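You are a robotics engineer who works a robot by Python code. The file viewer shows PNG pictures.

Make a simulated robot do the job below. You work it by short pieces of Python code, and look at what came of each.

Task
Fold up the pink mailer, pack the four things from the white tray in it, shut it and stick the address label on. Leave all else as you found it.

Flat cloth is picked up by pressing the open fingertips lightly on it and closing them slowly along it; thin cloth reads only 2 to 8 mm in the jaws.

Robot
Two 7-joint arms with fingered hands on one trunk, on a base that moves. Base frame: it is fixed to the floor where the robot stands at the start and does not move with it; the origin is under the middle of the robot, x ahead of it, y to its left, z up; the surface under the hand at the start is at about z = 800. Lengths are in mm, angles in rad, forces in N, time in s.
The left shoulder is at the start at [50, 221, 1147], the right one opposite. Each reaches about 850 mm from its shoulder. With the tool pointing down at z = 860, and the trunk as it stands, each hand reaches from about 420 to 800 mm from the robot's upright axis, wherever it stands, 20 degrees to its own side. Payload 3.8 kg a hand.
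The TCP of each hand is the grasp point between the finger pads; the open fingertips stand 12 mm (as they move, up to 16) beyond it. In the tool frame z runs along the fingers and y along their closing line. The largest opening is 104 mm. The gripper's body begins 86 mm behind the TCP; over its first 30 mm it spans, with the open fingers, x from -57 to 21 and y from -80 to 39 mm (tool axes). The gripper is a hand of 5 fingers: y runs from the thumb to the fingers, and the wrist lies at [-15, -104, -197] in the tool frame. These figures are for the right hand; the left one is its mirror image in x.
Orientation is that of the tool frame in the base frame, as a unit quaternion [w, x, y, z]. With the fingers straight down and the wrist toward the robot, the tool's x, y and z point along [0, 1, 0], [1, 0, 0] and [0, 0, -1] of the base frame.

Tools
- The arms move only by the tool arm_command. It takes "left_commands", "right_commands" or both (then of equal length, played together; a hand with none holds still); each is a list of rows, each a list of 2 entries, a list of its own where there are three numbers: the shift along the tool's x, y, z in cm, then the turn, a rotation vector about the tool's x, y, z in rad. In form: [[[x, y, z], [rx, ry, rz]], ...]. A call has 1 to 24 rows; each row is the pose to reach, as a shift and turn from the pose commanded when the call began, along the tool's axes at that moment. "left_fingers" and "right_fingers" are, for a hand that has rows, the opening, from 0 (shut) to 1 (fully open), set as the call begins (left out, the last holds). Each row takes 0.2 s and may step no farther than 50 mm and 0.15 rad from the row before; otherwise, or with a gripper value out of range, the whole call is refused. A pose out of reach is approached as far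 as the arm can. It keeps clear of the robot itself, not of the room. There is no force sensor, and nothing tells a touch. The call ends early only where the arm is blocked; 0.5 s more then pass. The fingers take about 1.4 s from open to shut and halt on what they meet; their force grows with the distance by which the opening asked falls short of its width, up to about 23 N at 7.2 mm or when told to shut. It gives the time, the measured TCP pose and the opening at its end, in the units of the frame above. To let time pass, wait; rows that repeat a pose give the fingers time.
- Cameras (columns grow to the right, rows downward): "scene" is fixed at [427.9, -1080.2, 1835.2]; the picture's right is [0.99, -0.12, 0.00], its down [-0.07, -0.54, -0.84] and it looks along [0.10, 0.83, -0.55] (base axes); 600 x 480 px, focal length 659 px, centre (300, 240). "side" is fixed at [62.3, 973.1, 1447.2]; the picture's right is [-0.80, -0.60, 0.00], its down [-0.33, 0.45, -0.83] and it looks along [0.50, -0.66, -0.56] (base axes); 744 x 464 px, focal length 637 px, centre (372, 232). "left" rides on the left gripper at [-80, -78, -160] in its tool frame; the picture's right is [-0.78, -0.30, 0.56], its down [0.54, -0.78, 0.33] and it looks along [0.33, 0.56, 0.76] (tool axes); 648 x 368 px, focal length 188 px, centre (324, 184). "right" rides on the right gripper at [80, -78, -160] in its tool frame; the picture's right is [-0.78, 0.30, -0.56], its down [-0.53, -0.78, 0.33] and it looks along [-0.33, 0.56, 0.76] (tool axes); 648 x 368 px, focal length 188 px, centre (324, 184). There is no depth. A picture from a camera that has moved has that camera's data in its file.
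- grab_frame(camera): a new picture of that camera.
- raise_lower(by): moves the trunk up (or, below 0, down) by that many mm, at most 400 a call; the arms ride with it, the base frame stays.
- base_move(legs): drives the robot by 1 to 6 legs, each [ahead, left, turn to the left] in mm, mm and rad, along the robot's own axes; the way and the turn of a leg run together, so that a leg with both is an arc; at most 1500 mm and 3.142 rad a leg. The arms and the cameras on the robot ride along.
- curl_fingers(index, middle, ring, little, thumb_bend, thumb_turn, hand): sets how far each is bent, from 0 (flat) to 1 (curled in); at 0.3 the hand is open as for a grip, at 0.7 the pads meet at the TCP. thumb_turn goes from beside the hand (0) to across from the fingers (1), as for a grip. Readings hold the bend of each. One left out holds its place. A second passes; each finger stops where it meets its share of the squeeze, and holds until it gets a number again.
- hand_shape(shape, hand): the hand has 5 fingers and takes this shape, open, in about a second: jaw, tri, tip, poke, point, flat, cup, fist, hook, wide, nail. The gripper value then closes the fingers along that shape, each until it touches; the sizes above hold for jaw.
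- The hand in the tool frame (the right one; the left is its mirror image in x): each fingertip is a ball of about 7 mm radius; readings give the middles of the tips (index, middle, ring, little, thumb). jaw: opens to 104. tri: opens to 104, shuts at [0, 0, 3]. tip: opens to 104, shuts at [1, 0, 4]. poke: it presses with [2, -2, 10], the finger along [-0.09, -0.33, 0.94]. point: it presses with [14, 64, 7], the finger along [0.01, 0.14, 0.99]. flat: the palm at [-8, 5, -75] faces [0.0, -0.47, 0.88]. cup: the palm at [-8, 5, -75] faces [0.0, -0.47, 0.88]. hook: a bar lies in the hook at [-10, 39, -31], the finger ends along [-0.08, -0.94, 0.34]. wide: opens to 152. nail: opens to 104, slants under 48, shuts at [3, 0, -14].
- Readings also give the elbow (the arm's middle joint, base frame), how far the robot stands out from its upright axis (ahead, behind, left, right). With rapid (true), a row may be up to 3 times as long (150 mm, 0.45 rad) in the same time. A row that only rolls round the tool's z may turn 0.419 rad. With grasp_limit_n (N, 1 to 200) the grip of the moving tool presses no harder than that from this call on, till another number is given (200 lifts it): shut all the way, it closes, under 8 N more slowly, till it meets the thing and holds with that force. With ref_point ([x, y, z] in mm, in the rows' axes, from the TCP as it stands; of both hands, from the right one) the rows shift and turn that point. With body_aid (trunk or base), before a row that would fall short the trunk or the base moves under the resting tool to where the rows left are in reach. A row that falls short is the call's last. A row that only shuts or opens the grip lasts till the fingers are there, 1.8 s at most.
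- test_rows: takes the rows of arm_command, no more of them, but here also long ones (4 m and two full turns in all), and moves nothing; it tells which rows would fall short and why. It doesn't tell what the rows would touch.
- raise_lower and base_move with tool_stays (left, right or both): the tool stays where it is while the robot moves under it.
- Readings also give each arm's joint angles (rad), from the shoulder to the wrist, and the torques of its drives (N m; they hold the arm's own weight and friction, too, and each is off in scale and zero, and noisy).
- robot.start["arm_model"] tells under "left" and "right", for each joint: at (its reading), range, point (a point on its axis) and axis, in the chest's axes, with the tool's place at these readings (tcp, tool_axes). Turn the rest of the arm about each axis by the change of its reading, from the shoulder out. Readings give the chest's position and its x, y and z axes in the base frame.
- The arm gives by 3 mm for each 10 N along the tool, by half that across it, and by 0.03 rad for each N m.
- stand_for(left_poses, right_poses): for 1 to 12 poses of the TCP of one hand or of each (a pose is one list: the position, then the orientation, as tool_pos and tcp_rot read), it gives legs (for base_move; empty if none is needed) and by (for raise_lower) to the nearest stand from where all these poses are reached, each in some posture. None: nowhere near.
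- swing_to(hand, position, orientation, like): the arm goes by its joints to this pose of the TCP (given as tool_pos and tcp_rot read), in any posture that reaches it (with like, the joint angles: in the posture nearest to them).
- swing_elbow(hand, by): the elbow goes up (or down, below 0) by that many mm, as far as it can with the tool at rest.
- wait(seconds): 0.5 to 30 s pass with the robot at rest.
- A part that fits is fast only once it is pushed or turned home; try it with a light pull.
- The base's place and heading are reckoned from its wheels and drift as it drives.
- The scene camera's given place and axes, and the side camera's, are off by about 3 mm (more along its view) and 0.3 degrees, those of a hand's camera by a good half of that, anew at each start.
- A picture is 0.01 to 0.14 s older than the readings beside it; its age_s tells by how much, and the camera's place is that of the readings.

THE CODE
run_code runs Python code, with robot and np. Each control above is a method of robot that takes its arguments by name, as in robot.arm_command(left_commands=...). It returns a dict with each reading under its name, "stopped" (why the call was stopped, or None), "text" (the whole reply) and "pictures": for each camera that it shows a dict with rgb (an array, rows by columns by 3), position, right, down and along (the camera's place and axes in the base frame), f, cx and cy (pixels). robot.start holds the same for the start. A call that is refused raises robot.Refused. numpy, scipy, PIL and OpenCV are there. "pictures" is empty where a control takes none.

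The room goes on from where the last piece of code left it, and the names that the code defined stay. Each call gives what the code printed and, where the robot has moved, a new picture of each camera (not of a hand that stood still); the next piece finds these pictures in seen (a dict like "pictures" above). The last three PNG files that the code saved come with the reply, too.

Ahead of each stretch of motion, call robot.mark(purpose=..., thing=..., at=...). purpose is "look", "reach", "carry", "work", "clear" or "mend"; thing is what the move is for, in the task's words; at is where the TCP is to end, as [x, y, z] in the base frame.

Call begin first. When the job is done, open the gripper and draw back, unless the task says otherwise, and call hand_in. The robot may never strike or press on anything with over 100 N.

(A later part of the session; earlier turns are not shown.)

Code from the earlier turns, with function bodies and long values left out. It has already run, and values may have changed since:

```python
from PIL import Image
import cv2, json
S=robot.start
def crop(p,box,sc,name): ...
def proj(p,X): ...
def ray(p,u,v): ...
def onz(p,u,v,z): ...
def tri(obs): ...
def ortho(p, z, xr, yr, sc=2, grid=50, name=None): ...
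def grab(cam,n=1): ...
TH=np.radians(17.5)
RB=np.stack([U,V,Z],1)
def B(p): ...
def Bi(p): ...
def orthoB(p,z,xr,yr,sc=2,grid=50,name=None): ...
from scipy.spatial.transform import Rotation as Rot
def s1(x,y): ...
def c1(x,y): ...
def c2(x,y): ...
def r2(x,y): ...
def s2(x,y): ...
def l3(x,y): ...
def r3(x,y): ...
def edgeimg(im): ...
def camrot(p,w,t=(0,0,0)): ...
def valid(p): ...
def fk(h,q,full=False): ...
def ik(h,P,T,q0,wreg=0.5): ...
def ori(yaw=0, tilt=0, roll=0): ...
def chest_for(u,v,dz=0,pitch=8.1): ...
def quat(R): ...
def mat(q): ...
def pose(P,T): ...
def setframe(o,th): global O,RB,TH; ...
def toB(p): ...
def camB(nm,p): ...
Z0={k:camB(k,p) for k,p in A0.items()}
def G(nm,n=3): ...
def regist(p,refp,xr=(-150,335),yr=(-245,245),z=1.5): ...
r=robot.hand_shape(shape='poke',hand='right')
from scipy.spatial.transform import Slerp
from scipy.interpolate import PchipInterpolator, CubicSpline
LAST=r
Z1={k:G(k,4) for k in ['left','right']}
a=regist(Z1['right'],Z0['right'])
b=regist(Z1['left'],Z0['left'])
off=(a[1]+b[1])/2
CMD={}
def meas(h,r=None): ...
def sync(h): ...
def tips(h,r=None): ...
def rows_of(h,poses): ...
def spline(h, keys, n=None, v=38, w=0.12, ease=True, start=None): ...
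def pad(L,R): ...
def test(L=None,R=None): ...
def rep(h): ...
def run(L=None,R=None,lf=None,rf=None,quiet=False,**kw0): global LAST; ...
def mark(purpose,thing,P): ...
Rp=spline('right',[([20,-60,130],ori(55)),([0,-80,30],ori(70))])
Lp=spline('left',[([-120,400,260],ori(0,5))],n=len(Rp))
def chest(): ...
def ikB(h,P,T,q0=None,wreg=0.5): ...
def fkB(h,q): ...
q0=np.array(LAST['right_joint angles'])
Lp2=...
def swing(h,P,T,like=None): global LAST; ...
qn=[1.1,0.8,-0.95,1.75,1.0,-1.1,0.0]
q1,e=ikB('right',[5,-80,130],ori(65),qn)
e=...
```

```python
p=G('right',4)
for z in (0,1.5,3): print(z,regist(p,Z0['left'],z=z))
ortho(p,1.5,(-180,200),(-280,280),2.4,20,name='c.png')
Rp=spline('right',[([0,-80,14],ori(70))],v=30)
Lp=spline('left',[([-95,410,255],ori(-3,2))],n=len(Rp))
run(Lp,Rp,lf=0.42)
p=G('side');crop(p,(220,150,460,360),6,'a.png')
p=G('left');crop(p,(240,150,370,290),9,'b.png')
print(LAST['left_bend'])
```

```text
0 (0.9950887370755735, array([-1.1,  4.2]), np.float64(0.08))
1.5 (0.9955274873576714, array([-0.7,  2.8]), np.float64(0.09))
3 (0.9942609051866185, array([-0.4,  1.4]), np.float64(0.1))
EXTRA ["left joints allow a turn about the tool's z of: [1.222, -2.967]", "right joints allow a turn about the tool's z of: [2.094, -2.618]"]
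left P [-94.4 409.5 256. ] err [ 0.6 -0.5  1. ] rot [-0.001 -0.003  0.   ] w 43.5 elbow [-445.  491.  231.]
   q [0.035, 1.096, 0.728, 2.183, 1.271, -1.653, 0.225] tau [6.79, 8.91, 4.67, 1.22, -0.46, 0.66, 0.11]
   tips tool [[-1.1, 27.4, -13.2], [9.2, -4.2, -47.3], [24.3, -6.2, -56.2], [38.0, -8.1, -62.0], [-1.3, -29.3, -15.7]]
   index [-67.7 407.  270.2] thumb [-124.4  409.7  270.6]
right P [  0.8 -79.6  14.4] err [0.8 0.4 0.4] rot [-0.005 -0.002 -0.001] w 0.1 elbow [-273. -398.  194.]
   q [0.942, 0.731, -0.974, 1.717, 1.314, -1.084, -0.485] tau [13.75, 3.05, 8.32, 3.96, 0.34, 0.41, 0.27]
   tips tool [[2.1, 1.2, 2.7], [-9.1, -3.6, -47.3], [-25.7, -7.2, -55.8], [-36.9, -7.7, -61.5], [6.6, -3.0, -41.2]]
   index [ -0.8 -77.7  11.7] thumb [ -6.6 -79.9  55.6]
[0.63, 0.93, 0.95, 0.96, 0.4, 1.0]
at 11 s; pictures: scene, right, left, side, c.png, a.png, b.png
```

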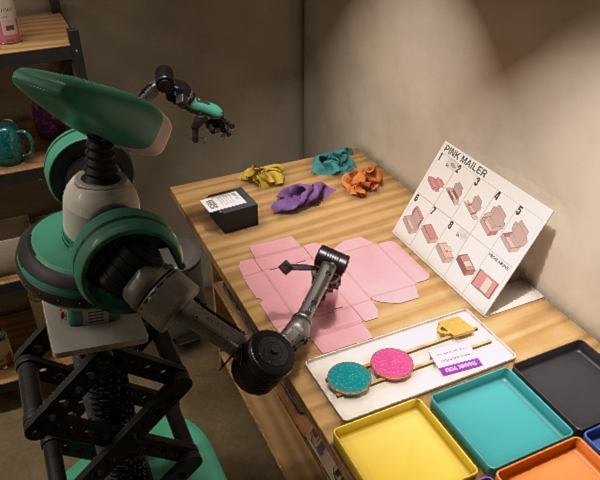

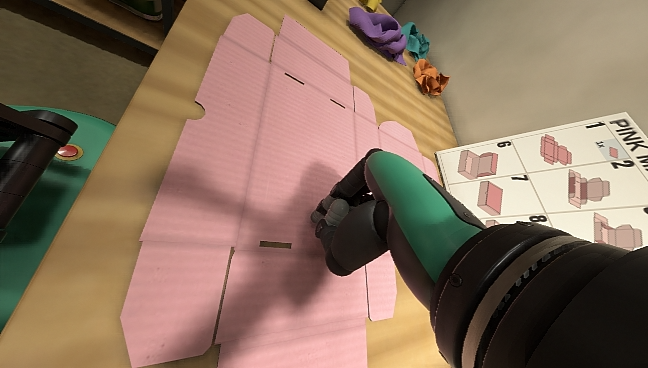

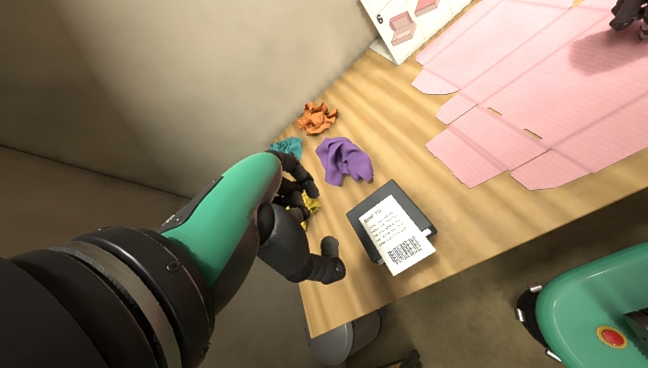

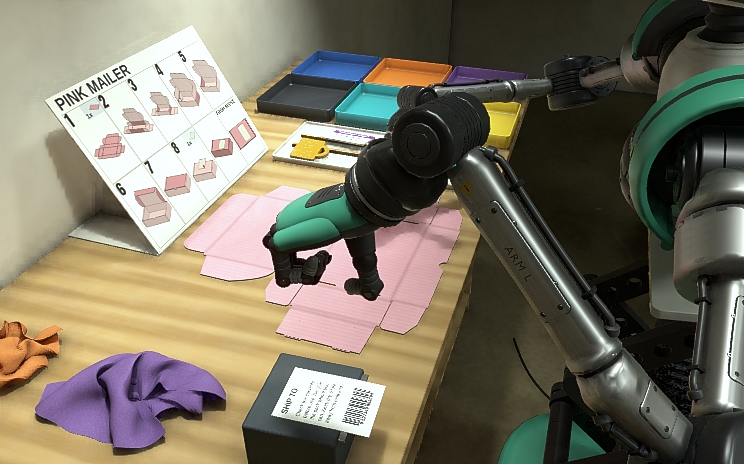

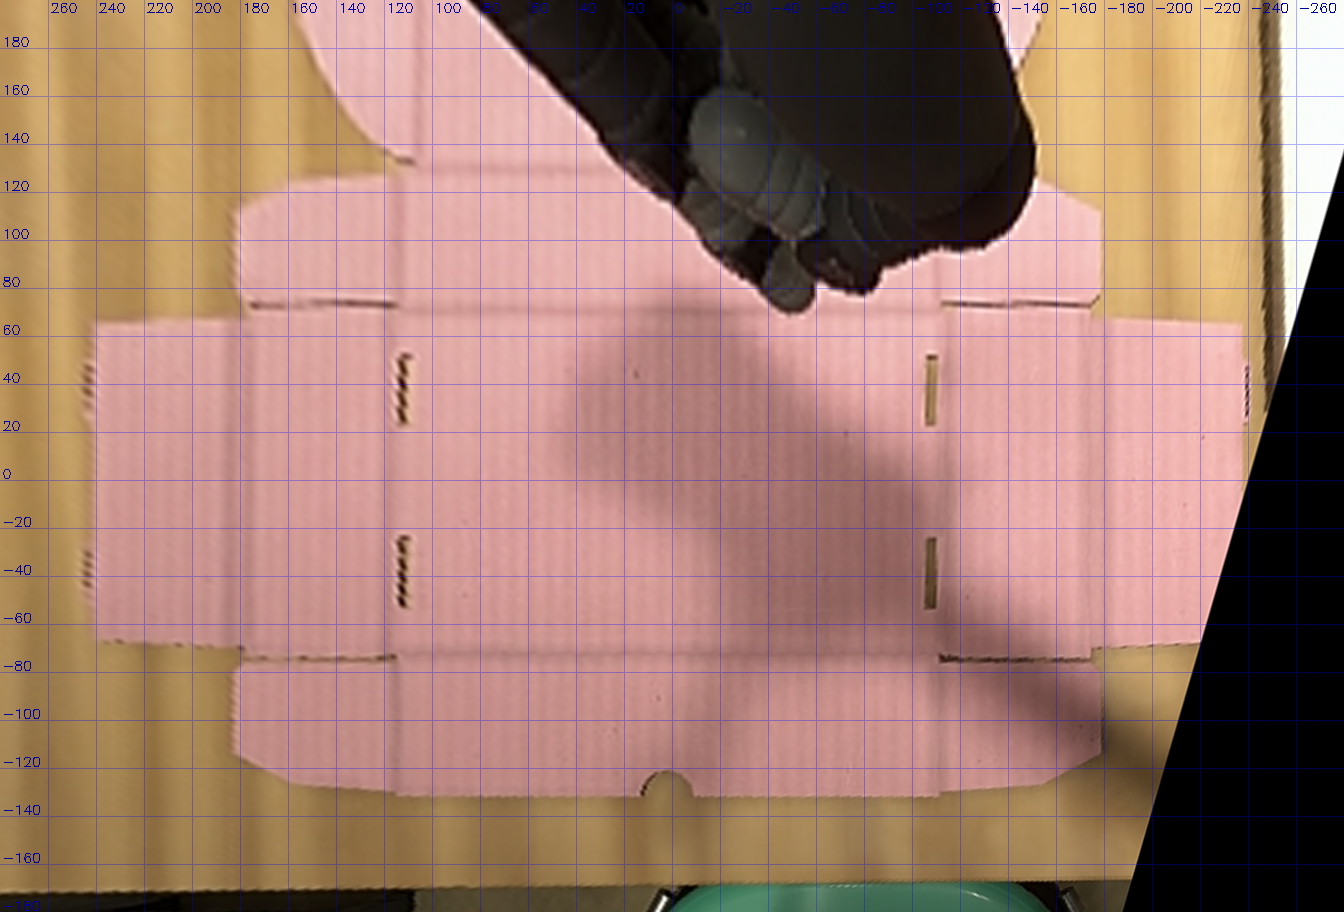

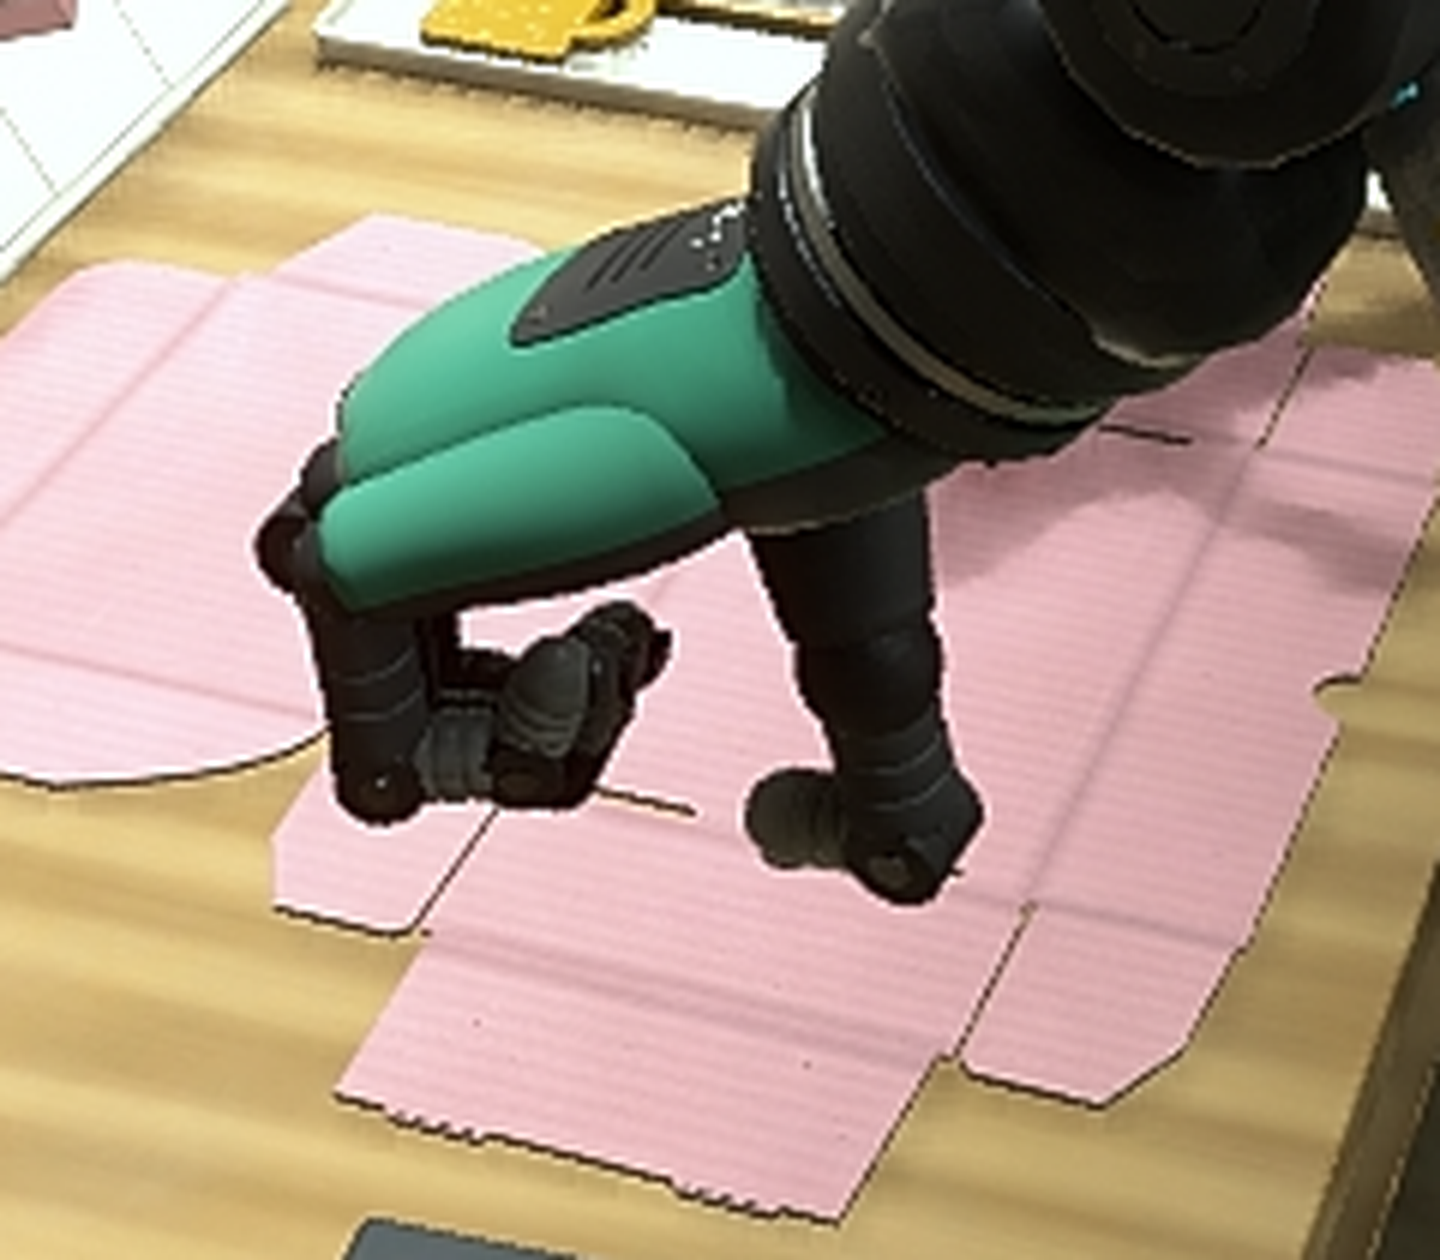

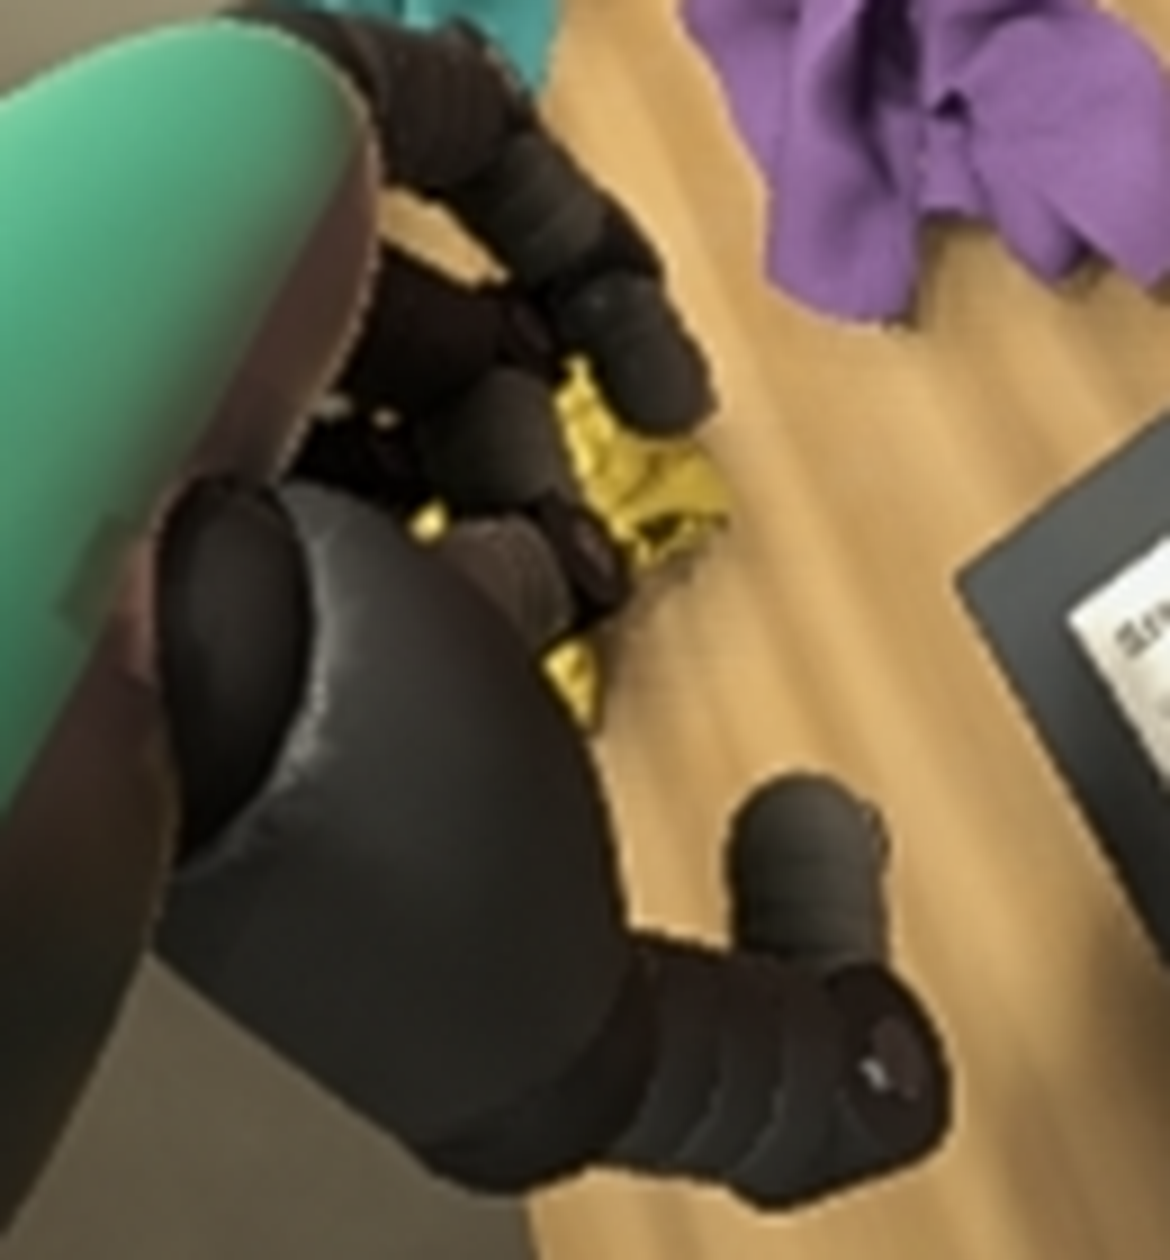

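```python
ps=G('side');pl=G('left')
P,T=meas('left')
def toolplane(p,u,v,x):
    o=T.T@(p['position']-P); d=T.T@ray(p,u,v); t=(x-o[0])/d[0]; return np.round(o+t*d,1)
print('side thumb tip ctr',toolplane(ps,220+790/6,150+818/6,-1))
for x in (8,10): print('side IP cap',toolplane(ps,220+893/6,150+868/6,x))
for x in (-10,-12): print('left IP cap',toolplane(pl,240+888/9,150+1062/9,x))
print('left thumb tip ctr',toolplane(pl,240+803/9,150+843/9,-1))
print('left idx tip ctr',toolplane(pl,240+655/9,150+378/9,-1))
print('left idx DIP',toolplane(pl,240+610/9,150+250/9,-1),'PIP',toolplane(pl,240+440/9,150+110/9,-3))
print('side little PIP',toolplane(ps,220+380/6,150+782/6,46),'DIP',toolplane(ps,220+520/6,150+778/6,46))
def toolortho(p,x,name,sc=8):
    ys=np.arange(-80,70,1/sc); zs=np.arange(-130,20,1/sc)
    Zg,Yg=np.meshgrid(zs,ys,indexing='ij')
    X=P+np.stack([np.full_like(Yg,x),Yg,Zg],-1)@T.T
    uv=proj(p,X).astype(np.float32)
    im=cv2.remap(p['rgb'],uv[...,0]-.5,uv[...,1]-.5,cv2.INTER_CUBIC)
    im=(255*(im/255.)**0.6).astype(np.uint8)
    for y in range(-80,70,10): cv2.line(im,(int((y+80)*sc),0),(int((y+80)*sc),im.shape[0]),(0,0,255),1); cv2.putText(im,str(y),(int((y+80)*sc)+2,12),0,.45,(0,0,200),1)
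    for z in range(-130,20,10): cv2.line(im,(0,int((z+130)*sc)),(im.shape[1],int((z+130)*sc)),(0,0,255),1); cv2.putText(im,str(z),(2,int((z+130)*sc)-2),0,.45,(0,0,200),1)
    Image.fromarray(im).save(name)
toolortho(ps,-1,'a.png'); toolortho(pl,-1,'b.png')
print(regist(G('right'),Z0['left']),regist(pl,Z0['left']))
```

```text
side thumb tip ctr [ -1.  -28.3 -14.5]
side IP cap [  8.  -49.6 -18.7]
side IP cap [ 10.  -50.3 -20.6]
left IP cap [-10.  -51.5 -30.8]
left IP cap [-12.  -52.3 -34.5]
left thumb tip ctr [ -1.  -27.6 -16.5]
left idx tip ctr [ -1.   29.3 -15.3]
left idx DIP [ -1.   48.6 -16. ] PIP [ -3.   53.1 -46.5]
side little PIP [ 46.   17.9 -40.9] DIP [ 46.   -5.6 -49.7]
(0.9120167620690828, array([-0.7,  5.9]), np.float64(0.27)) (0.9977887868057028, array([-0. ,  0.4]), np.float64(-0.1))
at 11 s; pictures: a.png, b.png
```

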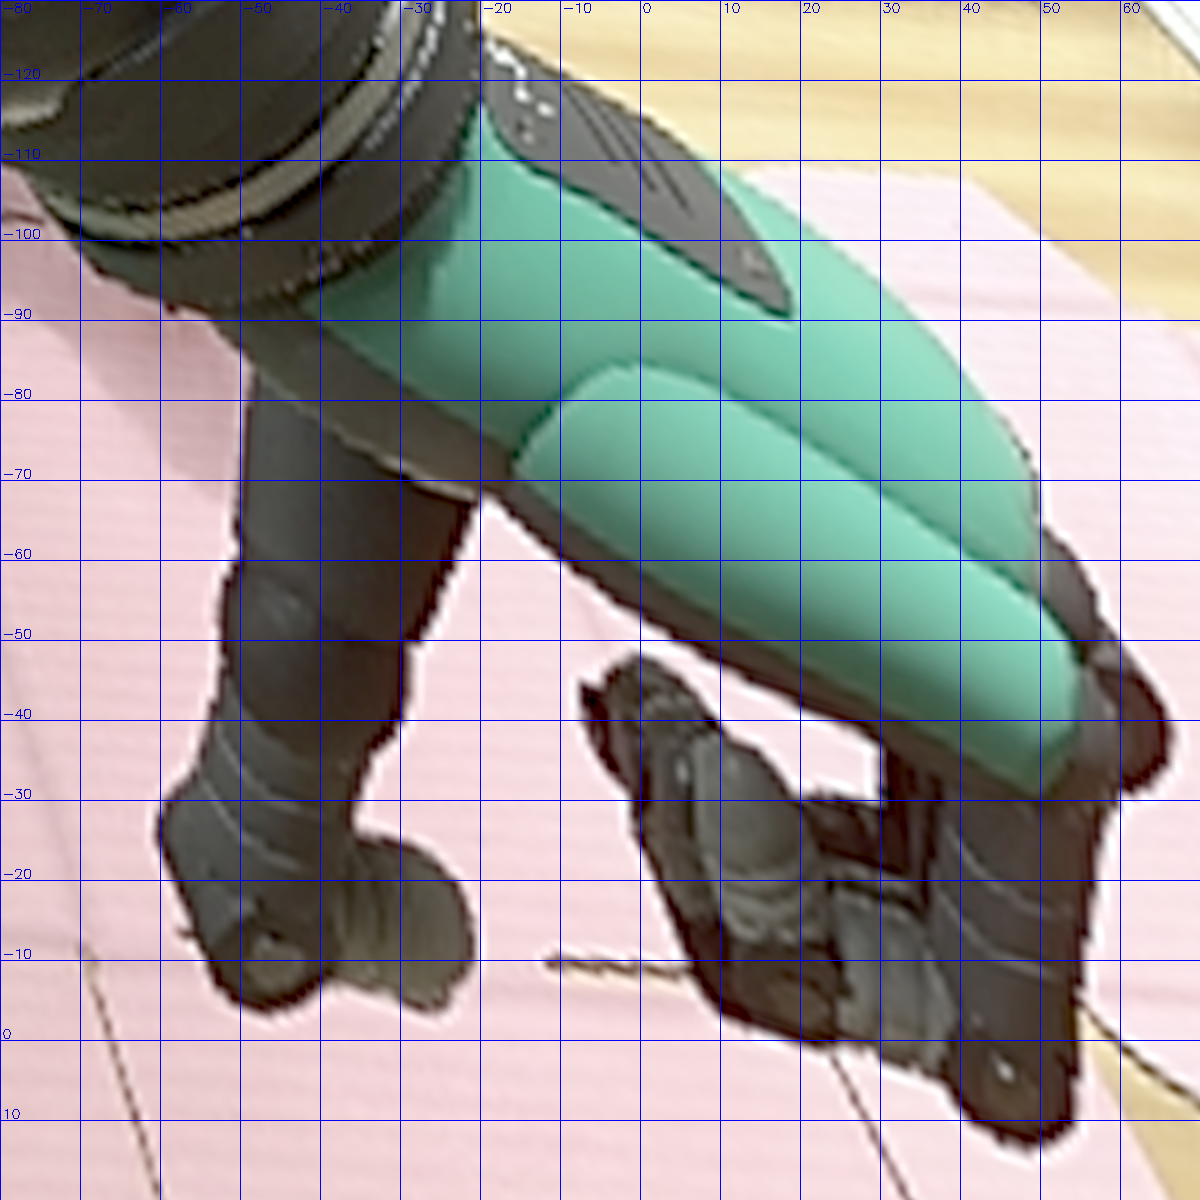

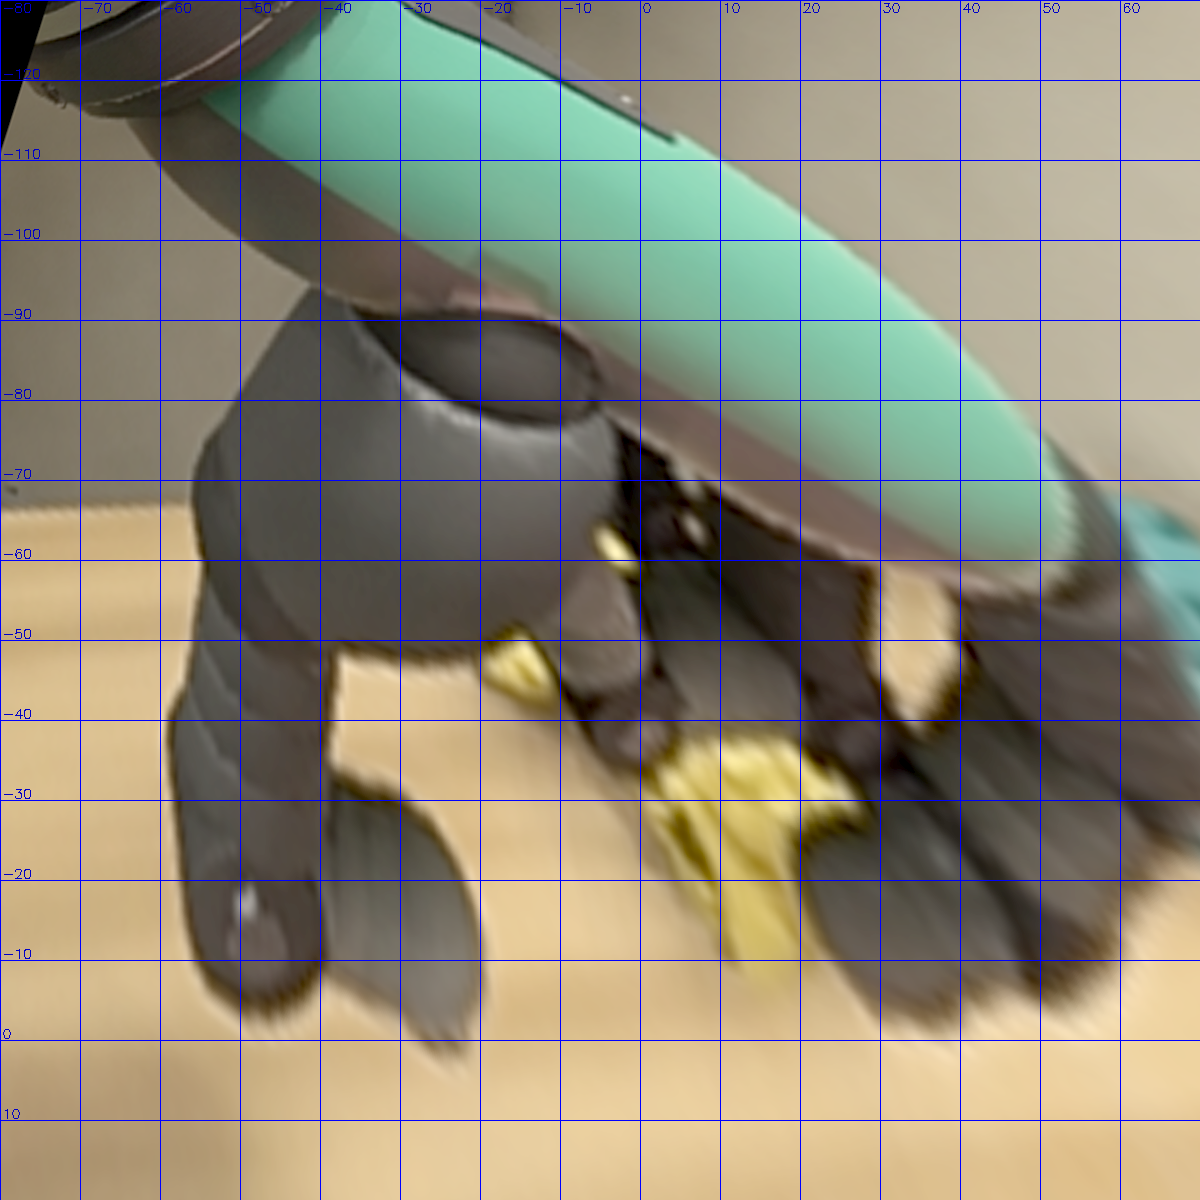

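```python
def at(pw,pt,T): return (np.array(pw,float)-T@np.array(pt,float),T)
NT=np.array([-1,-25,-6.5])
T8=ori(0,8)
Lp=spline('left',[([-65,310,190],ori(-8,3)),([-85,150,80],ori(-5,6)),at([-142,65,5],NT,T8)],v=42)
Rp=spline('right',[([0,-80,8.5],ori(70))],n=5)
print(len(Lp)); test(Lp,Rp)
mark('reach','pink mailer front wall',Lp[-1][0])
run(Lp,Rp)
p=G('right');crop(p,(150,0,350,180),6,'a.png')
p=G('left');crop(p,(240,150,440,330),6,'b.png')
```

```text
12
every row is in reach
left fingertips at the last pose, as now bent (base frame): [[492.0, 293.0, 820.0], [455.0, 292.0, 848.0], [446.0, 306.0, 857.0], [441.0, 317.0, 863.0], [439.0, 276.0, 813.0]]
right fingertips at the last pose, as now bent (base frame): [[622.0, 184.0, 805.0], [632.0, 179.0, 855.0], [648.0, 175.0, 864.0], [660.0, 174.0, 870.0], [617.0, 180.0, 849.0]]
EXTRA ["left joints allow a turn about the tool's z of: [4.712, -1.047]", "right joints allow a turn about the tool's z of: [2.094, -2.618]"]
left P [-118.6   67.5    2.3] err [-2.3  1.5  0.3] rot [-0.002  0.004 -0.003] w 43.6 elbow [-382.  374.  105.]
   q [0.354, 0.627, -0.949, 2.351, -0.15, -1.538, 1.073] tau [8.17, 0.95, 3.03, 5.73, -1.13, 0.4, 0.08]
   tips tool [[-1.1, 27.4, -13.2], [9.2, -4.2, -47.3], [24.8, -7.3, -54.6], [38.0, -8.1, -62.0], [-0.9, -29.0, -15.0]]
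   index [-93.3  66.4  19.1] thumb [-149.4   66.7   13.2]
right P [  0.6 -79.3  14.2] err [0.6 0.7 5.7] rot [-0.001 -0.004 -0.005] w 0.1 elbow [-273. -397.  196.]
   q [0.939, 0.73, -0.972, 1.716, 1.316, -1.08, -0.489] tau [10.11, 3.49, 4.51, 2.25, -0.14, 0.0, 0.08]
   tips tool [[2.1, 0.5, 3.1], [-9.1, -3.6, -47.3], [-25.7, -7.2, -55.8], [-36.9, -7.7, -61.5], [6.6, -3.0, -41.2]]
   index [ -1.1 -78.1  11.1] thumb [ -6.7 -79.8  55.4]
at 15 s; pictures: scene, left, side, a.png, b.png
```

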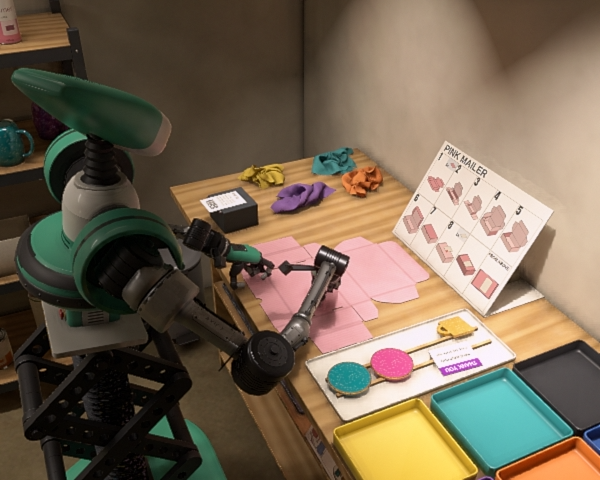

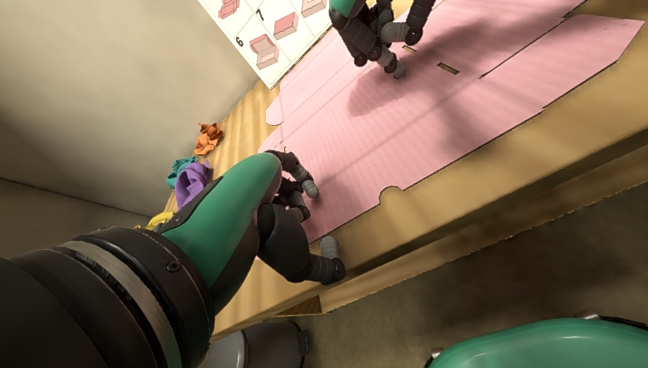

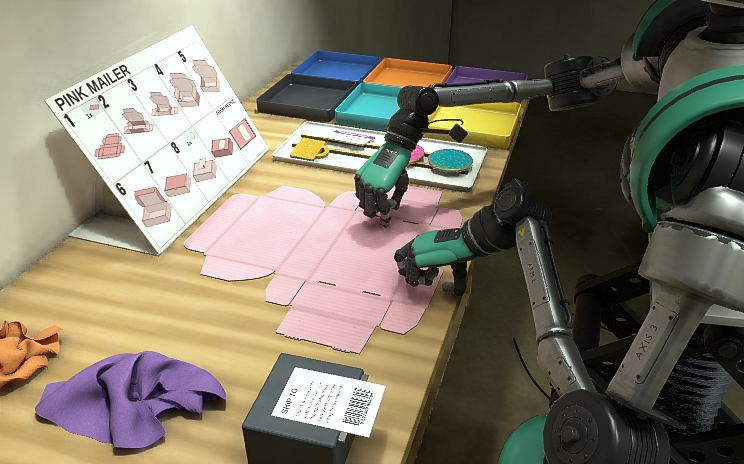

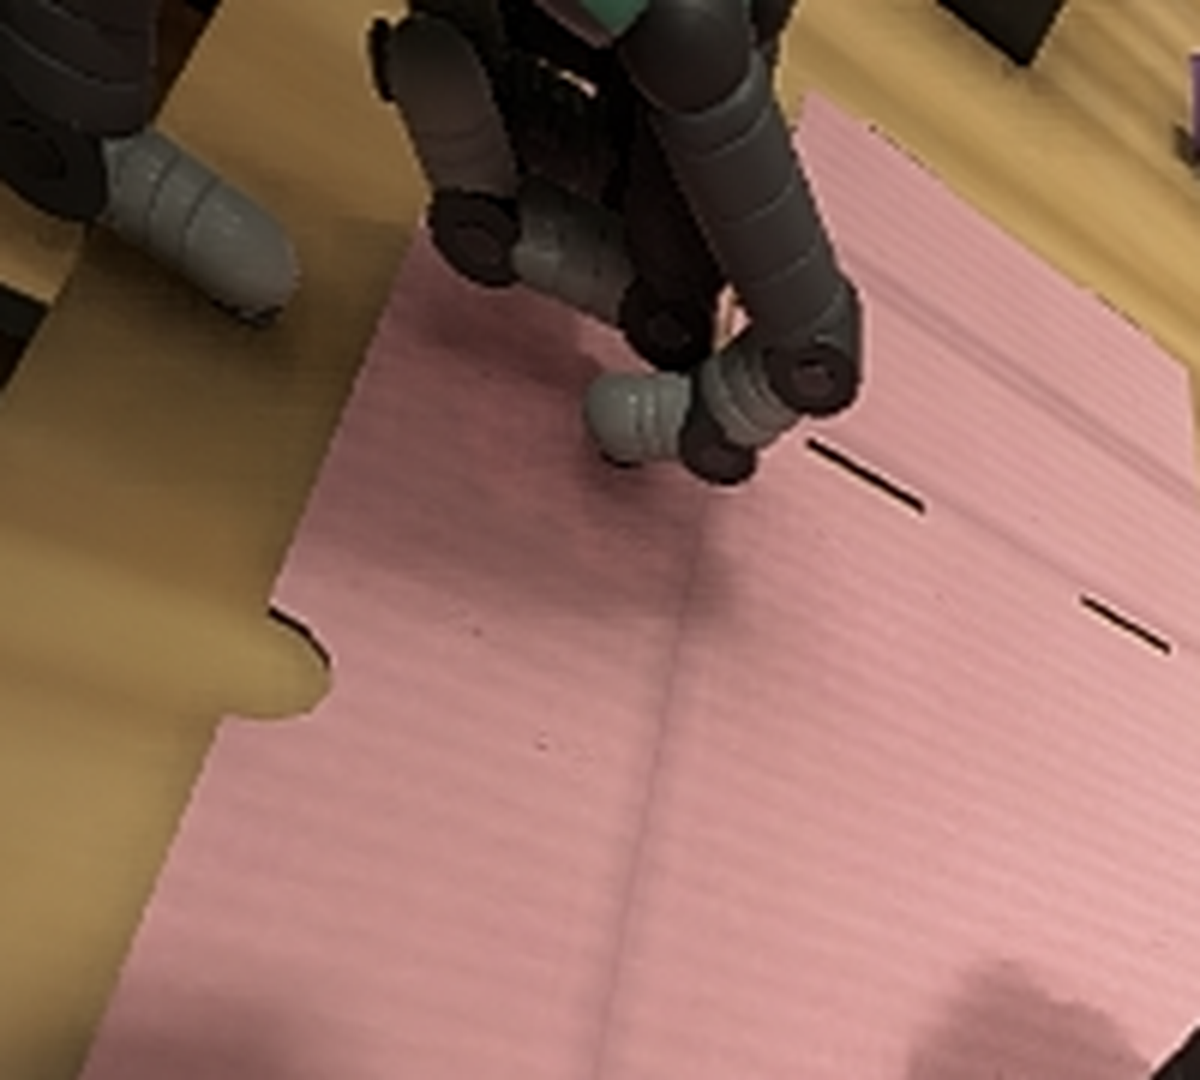

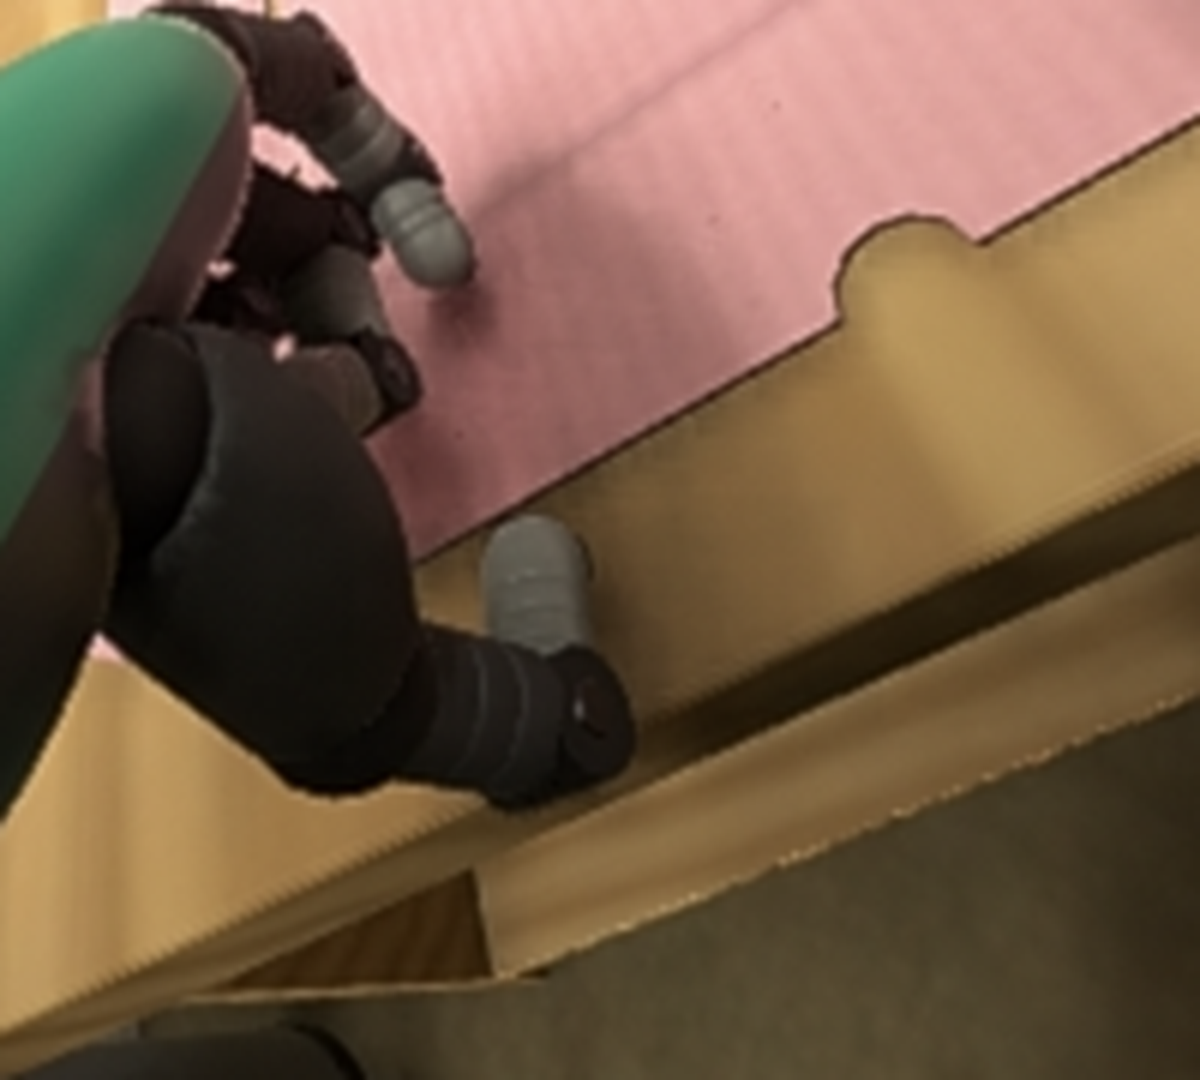

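```python
pr=G('right');pl=G('left')
print(tri([(pr,150+271/6,603/6),(pl,240+836/6,150+317/6)]))
print(tri([(pr,150+221/6,718/6),(pl,240+976/6,150+239/6)]))
print('thumb ctr',tri([(pr,150+258/6,270/6),(pl,240+535/6,150+565/6)]))
print('thumb nail corner',tri([(pr,150+262/6,326/6),(pl,240+593/6,150+560/6)]))
print('idx ctr',tri([(pr,150+622/6,415/6),(pl,240+433/6,150+250/6)]))
for z in (1.5,3,4.5):
    print(z,regist(pr,Z0['left'],(-150,60),(-150,190),z=z)[1:],regist(pl,Z0['left'],(-150,60),(-150,100),z=z)[1:])
crop(pr,(160,15,220,70),16,'a.png')
crop(pl,(360,30,460,110),12,'b.png')
```

```text
(array([-130.06489468,   13.09292567,    4.70287013]), [array([-0.1,  0.1]), array([-0.1, -0. ])])
(array([-130.44720334,   -9.18651283,    4.41375063]), [array([ 0.1, -0.1]), array([0.2, 0.1])])
thumb ctr (array([-145.58551404,   67.71876454,   12.92235587]), [array([-0.1,  0.1]), array([-0.1, -0. ])])
thumb nail corner (array([-144.66120296,   63.17749174,    5.65104395]), [array([-1.2,  0.9]), array([-1.5, -0.5])])
idx ctr (array([-91.26316698,  65.21184333,  23.90379496]), [array([ 0.2, -0.2]), array([0.3, 0.1])])
1.5 (array([0.6, 4.7]), np.float64(0.21)) (array([2.1, 2.5]), np.float64(0.07))
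3 (array([1.3, 2.6]), np.float64(0.16)) (array([1.5, 1.8]), np.float64(0.08))
4.5 (array([1.9, 0.4]), np.float64(0.17)) (array([0.8, 1.5]), np.float64(0.17))
at 15 s; pictures: a.png, b.png
```

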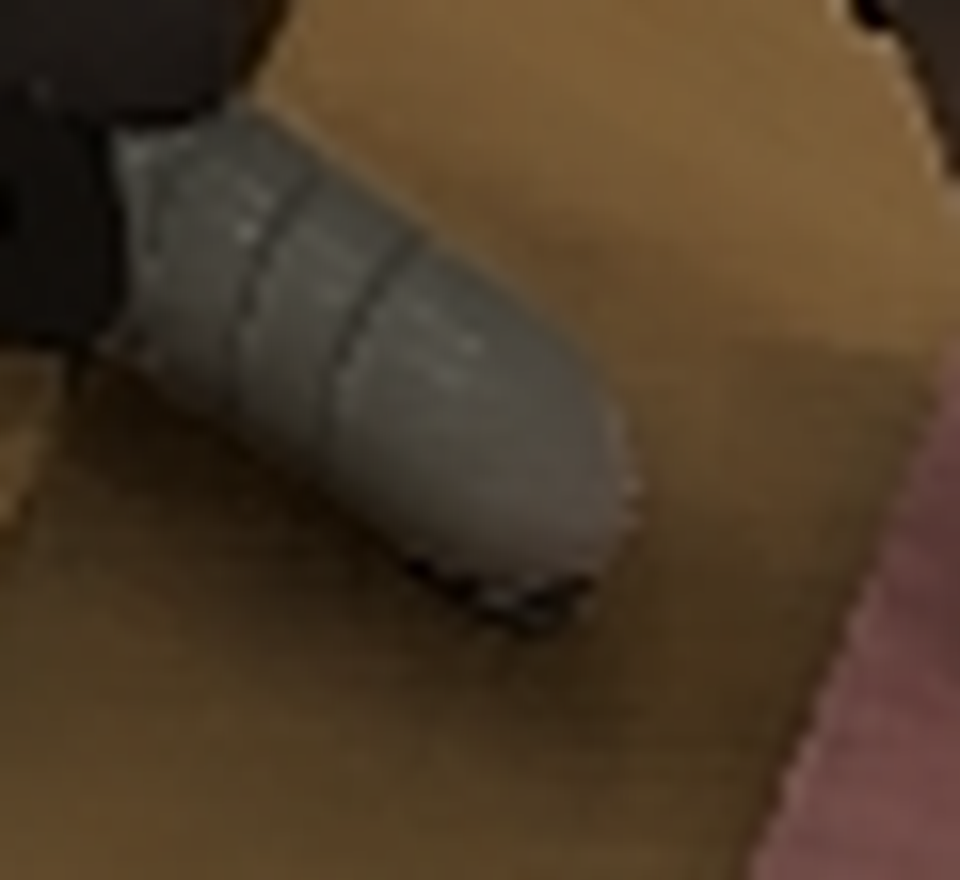

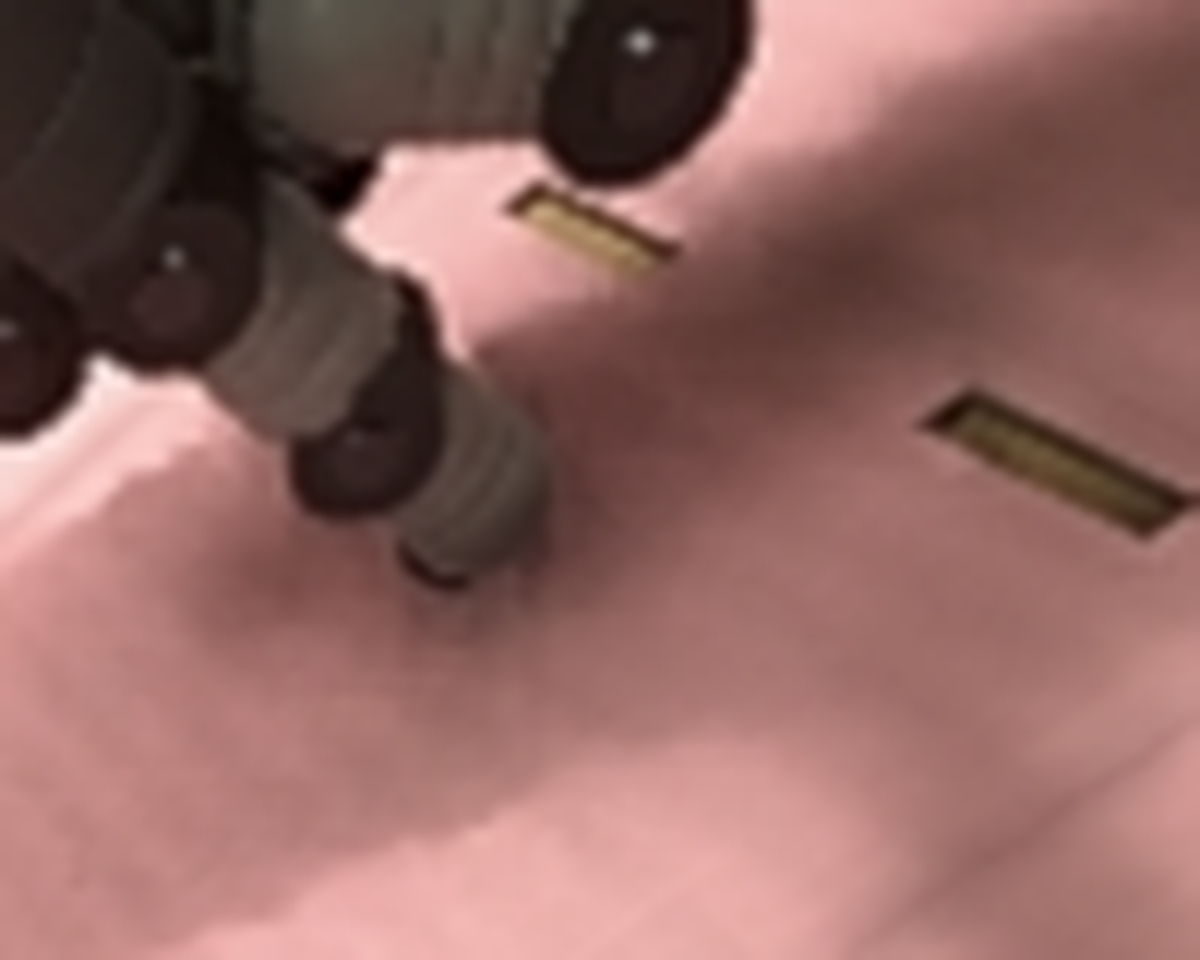

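```python
def shiftframe(d,dth=0):
    W={h:(B(CMD[h][0]),RB@CMD[h][1]) for h in CMD}
    setframe(B(d),TH+dth)
    for h in W: CMD[h]=(Bi(W[h][0]),RB.T@W[h][1])
shiftframe([1,1.5,2.5],np.radians(0.1))
sync('left')
P,T=CMD['left']
mark('work','pink mailer front wall',P+[20,0,-4])
run([(P+[4,0,-2],T),(P+[8,0,-4],T)])
pr=G('right');crop(pr,(150,10,250,100),10,'a.png')
```

```text
EXTRA ["left joints allow a turn about the tool's z of: [4.712, -1.047]"]
left P [-110.5   64.8   -3.6] err [ 1.  -1.4  0.6] rot [0. 0. 0.] w 43.6 elbow [-379.  370.  102.]
   q [0.367, 0.616, -0.942, 2.321, -0.138, -1.518, 1.066] tau [8.21, 0.11, 3.14, 6.27, -1.28, 0.48, 0.12]
   tips tool [[-1.1, 27.4, -13.2], [9.2, -4.2, -47.3], [24.8, -7.3, -54.6], [38.0, -8.1, -62.0], [-0.9, -29.0, -15.0]]
   index [-85.2  63.6  13.2] thumb [-141.3   64.1    7.3]
at 15 s; pictures: scene, left, side, a.png
```

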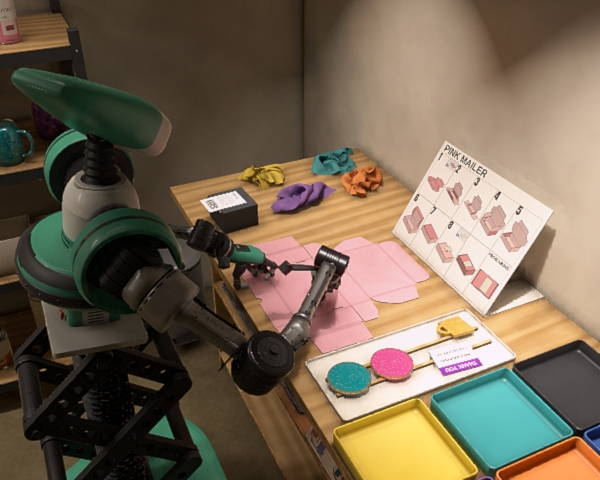

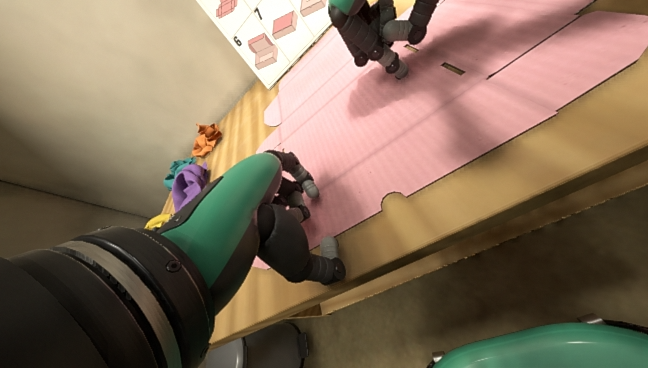

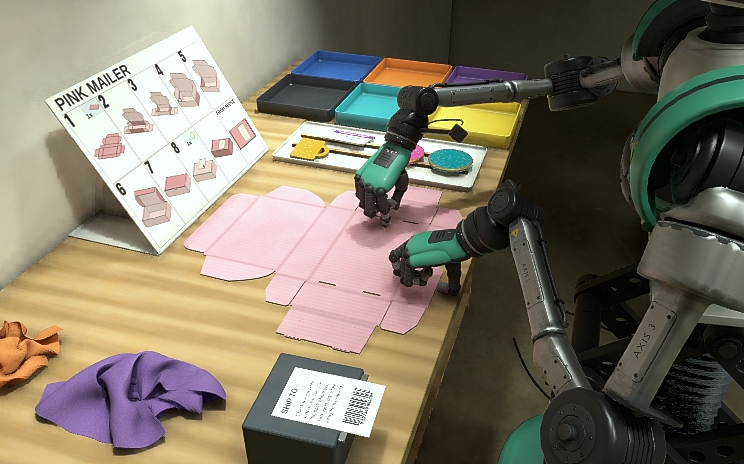

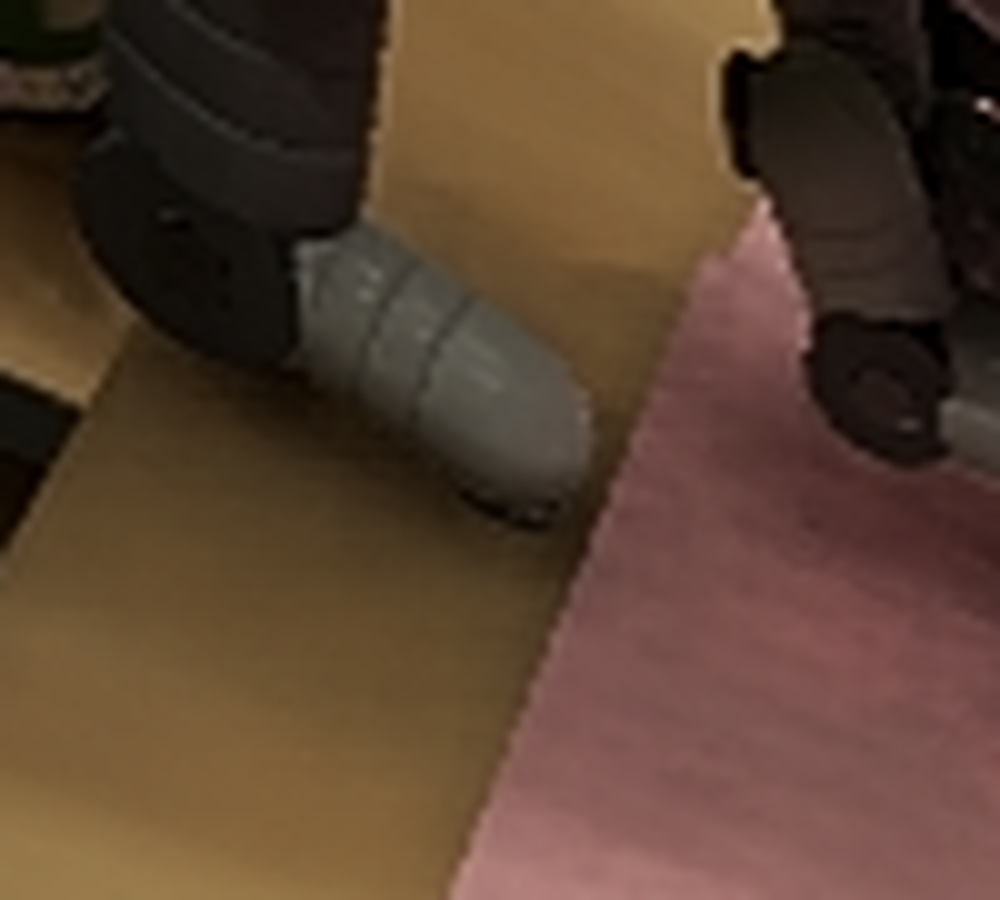

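```python
P,T=CMD['left']
run([(P+[1.5,0,-2.2],T),(P+[4,0,-2.4],T)])
pr=G('right');crop(pr,(150,10,250,100),10,'a.png')
```

```text
EXTRA ["left joints allow a turn about the tool's z of: [4.538, -1.222]"]
left P [-106.2   64.8   -5.3] err [ 1.3 -1.5  1.3] rot [0. 0. 0.] w 44.3 elbow [-377.  372.  107.]
   q [0.382, 0.621, -0.949, 2.304, -0.126, -1.508, 1.075] tau [9.05, 0.81, 3.23, 5.04, -1.56, 0.63, 0.22]
   tips tool [[-1.1, 27.4, -13.2], [9.2, -4.2, -47.3], [24.8, -7.3, -54.6], [38.0, -8.1, -62.0], [-0.9, -29.0, -15.0]]
   index [-80.9  63.6  11.5] thumb [-137.    64.1    5.6]
at 16 s; pictures: scene, left, side, a.png
```

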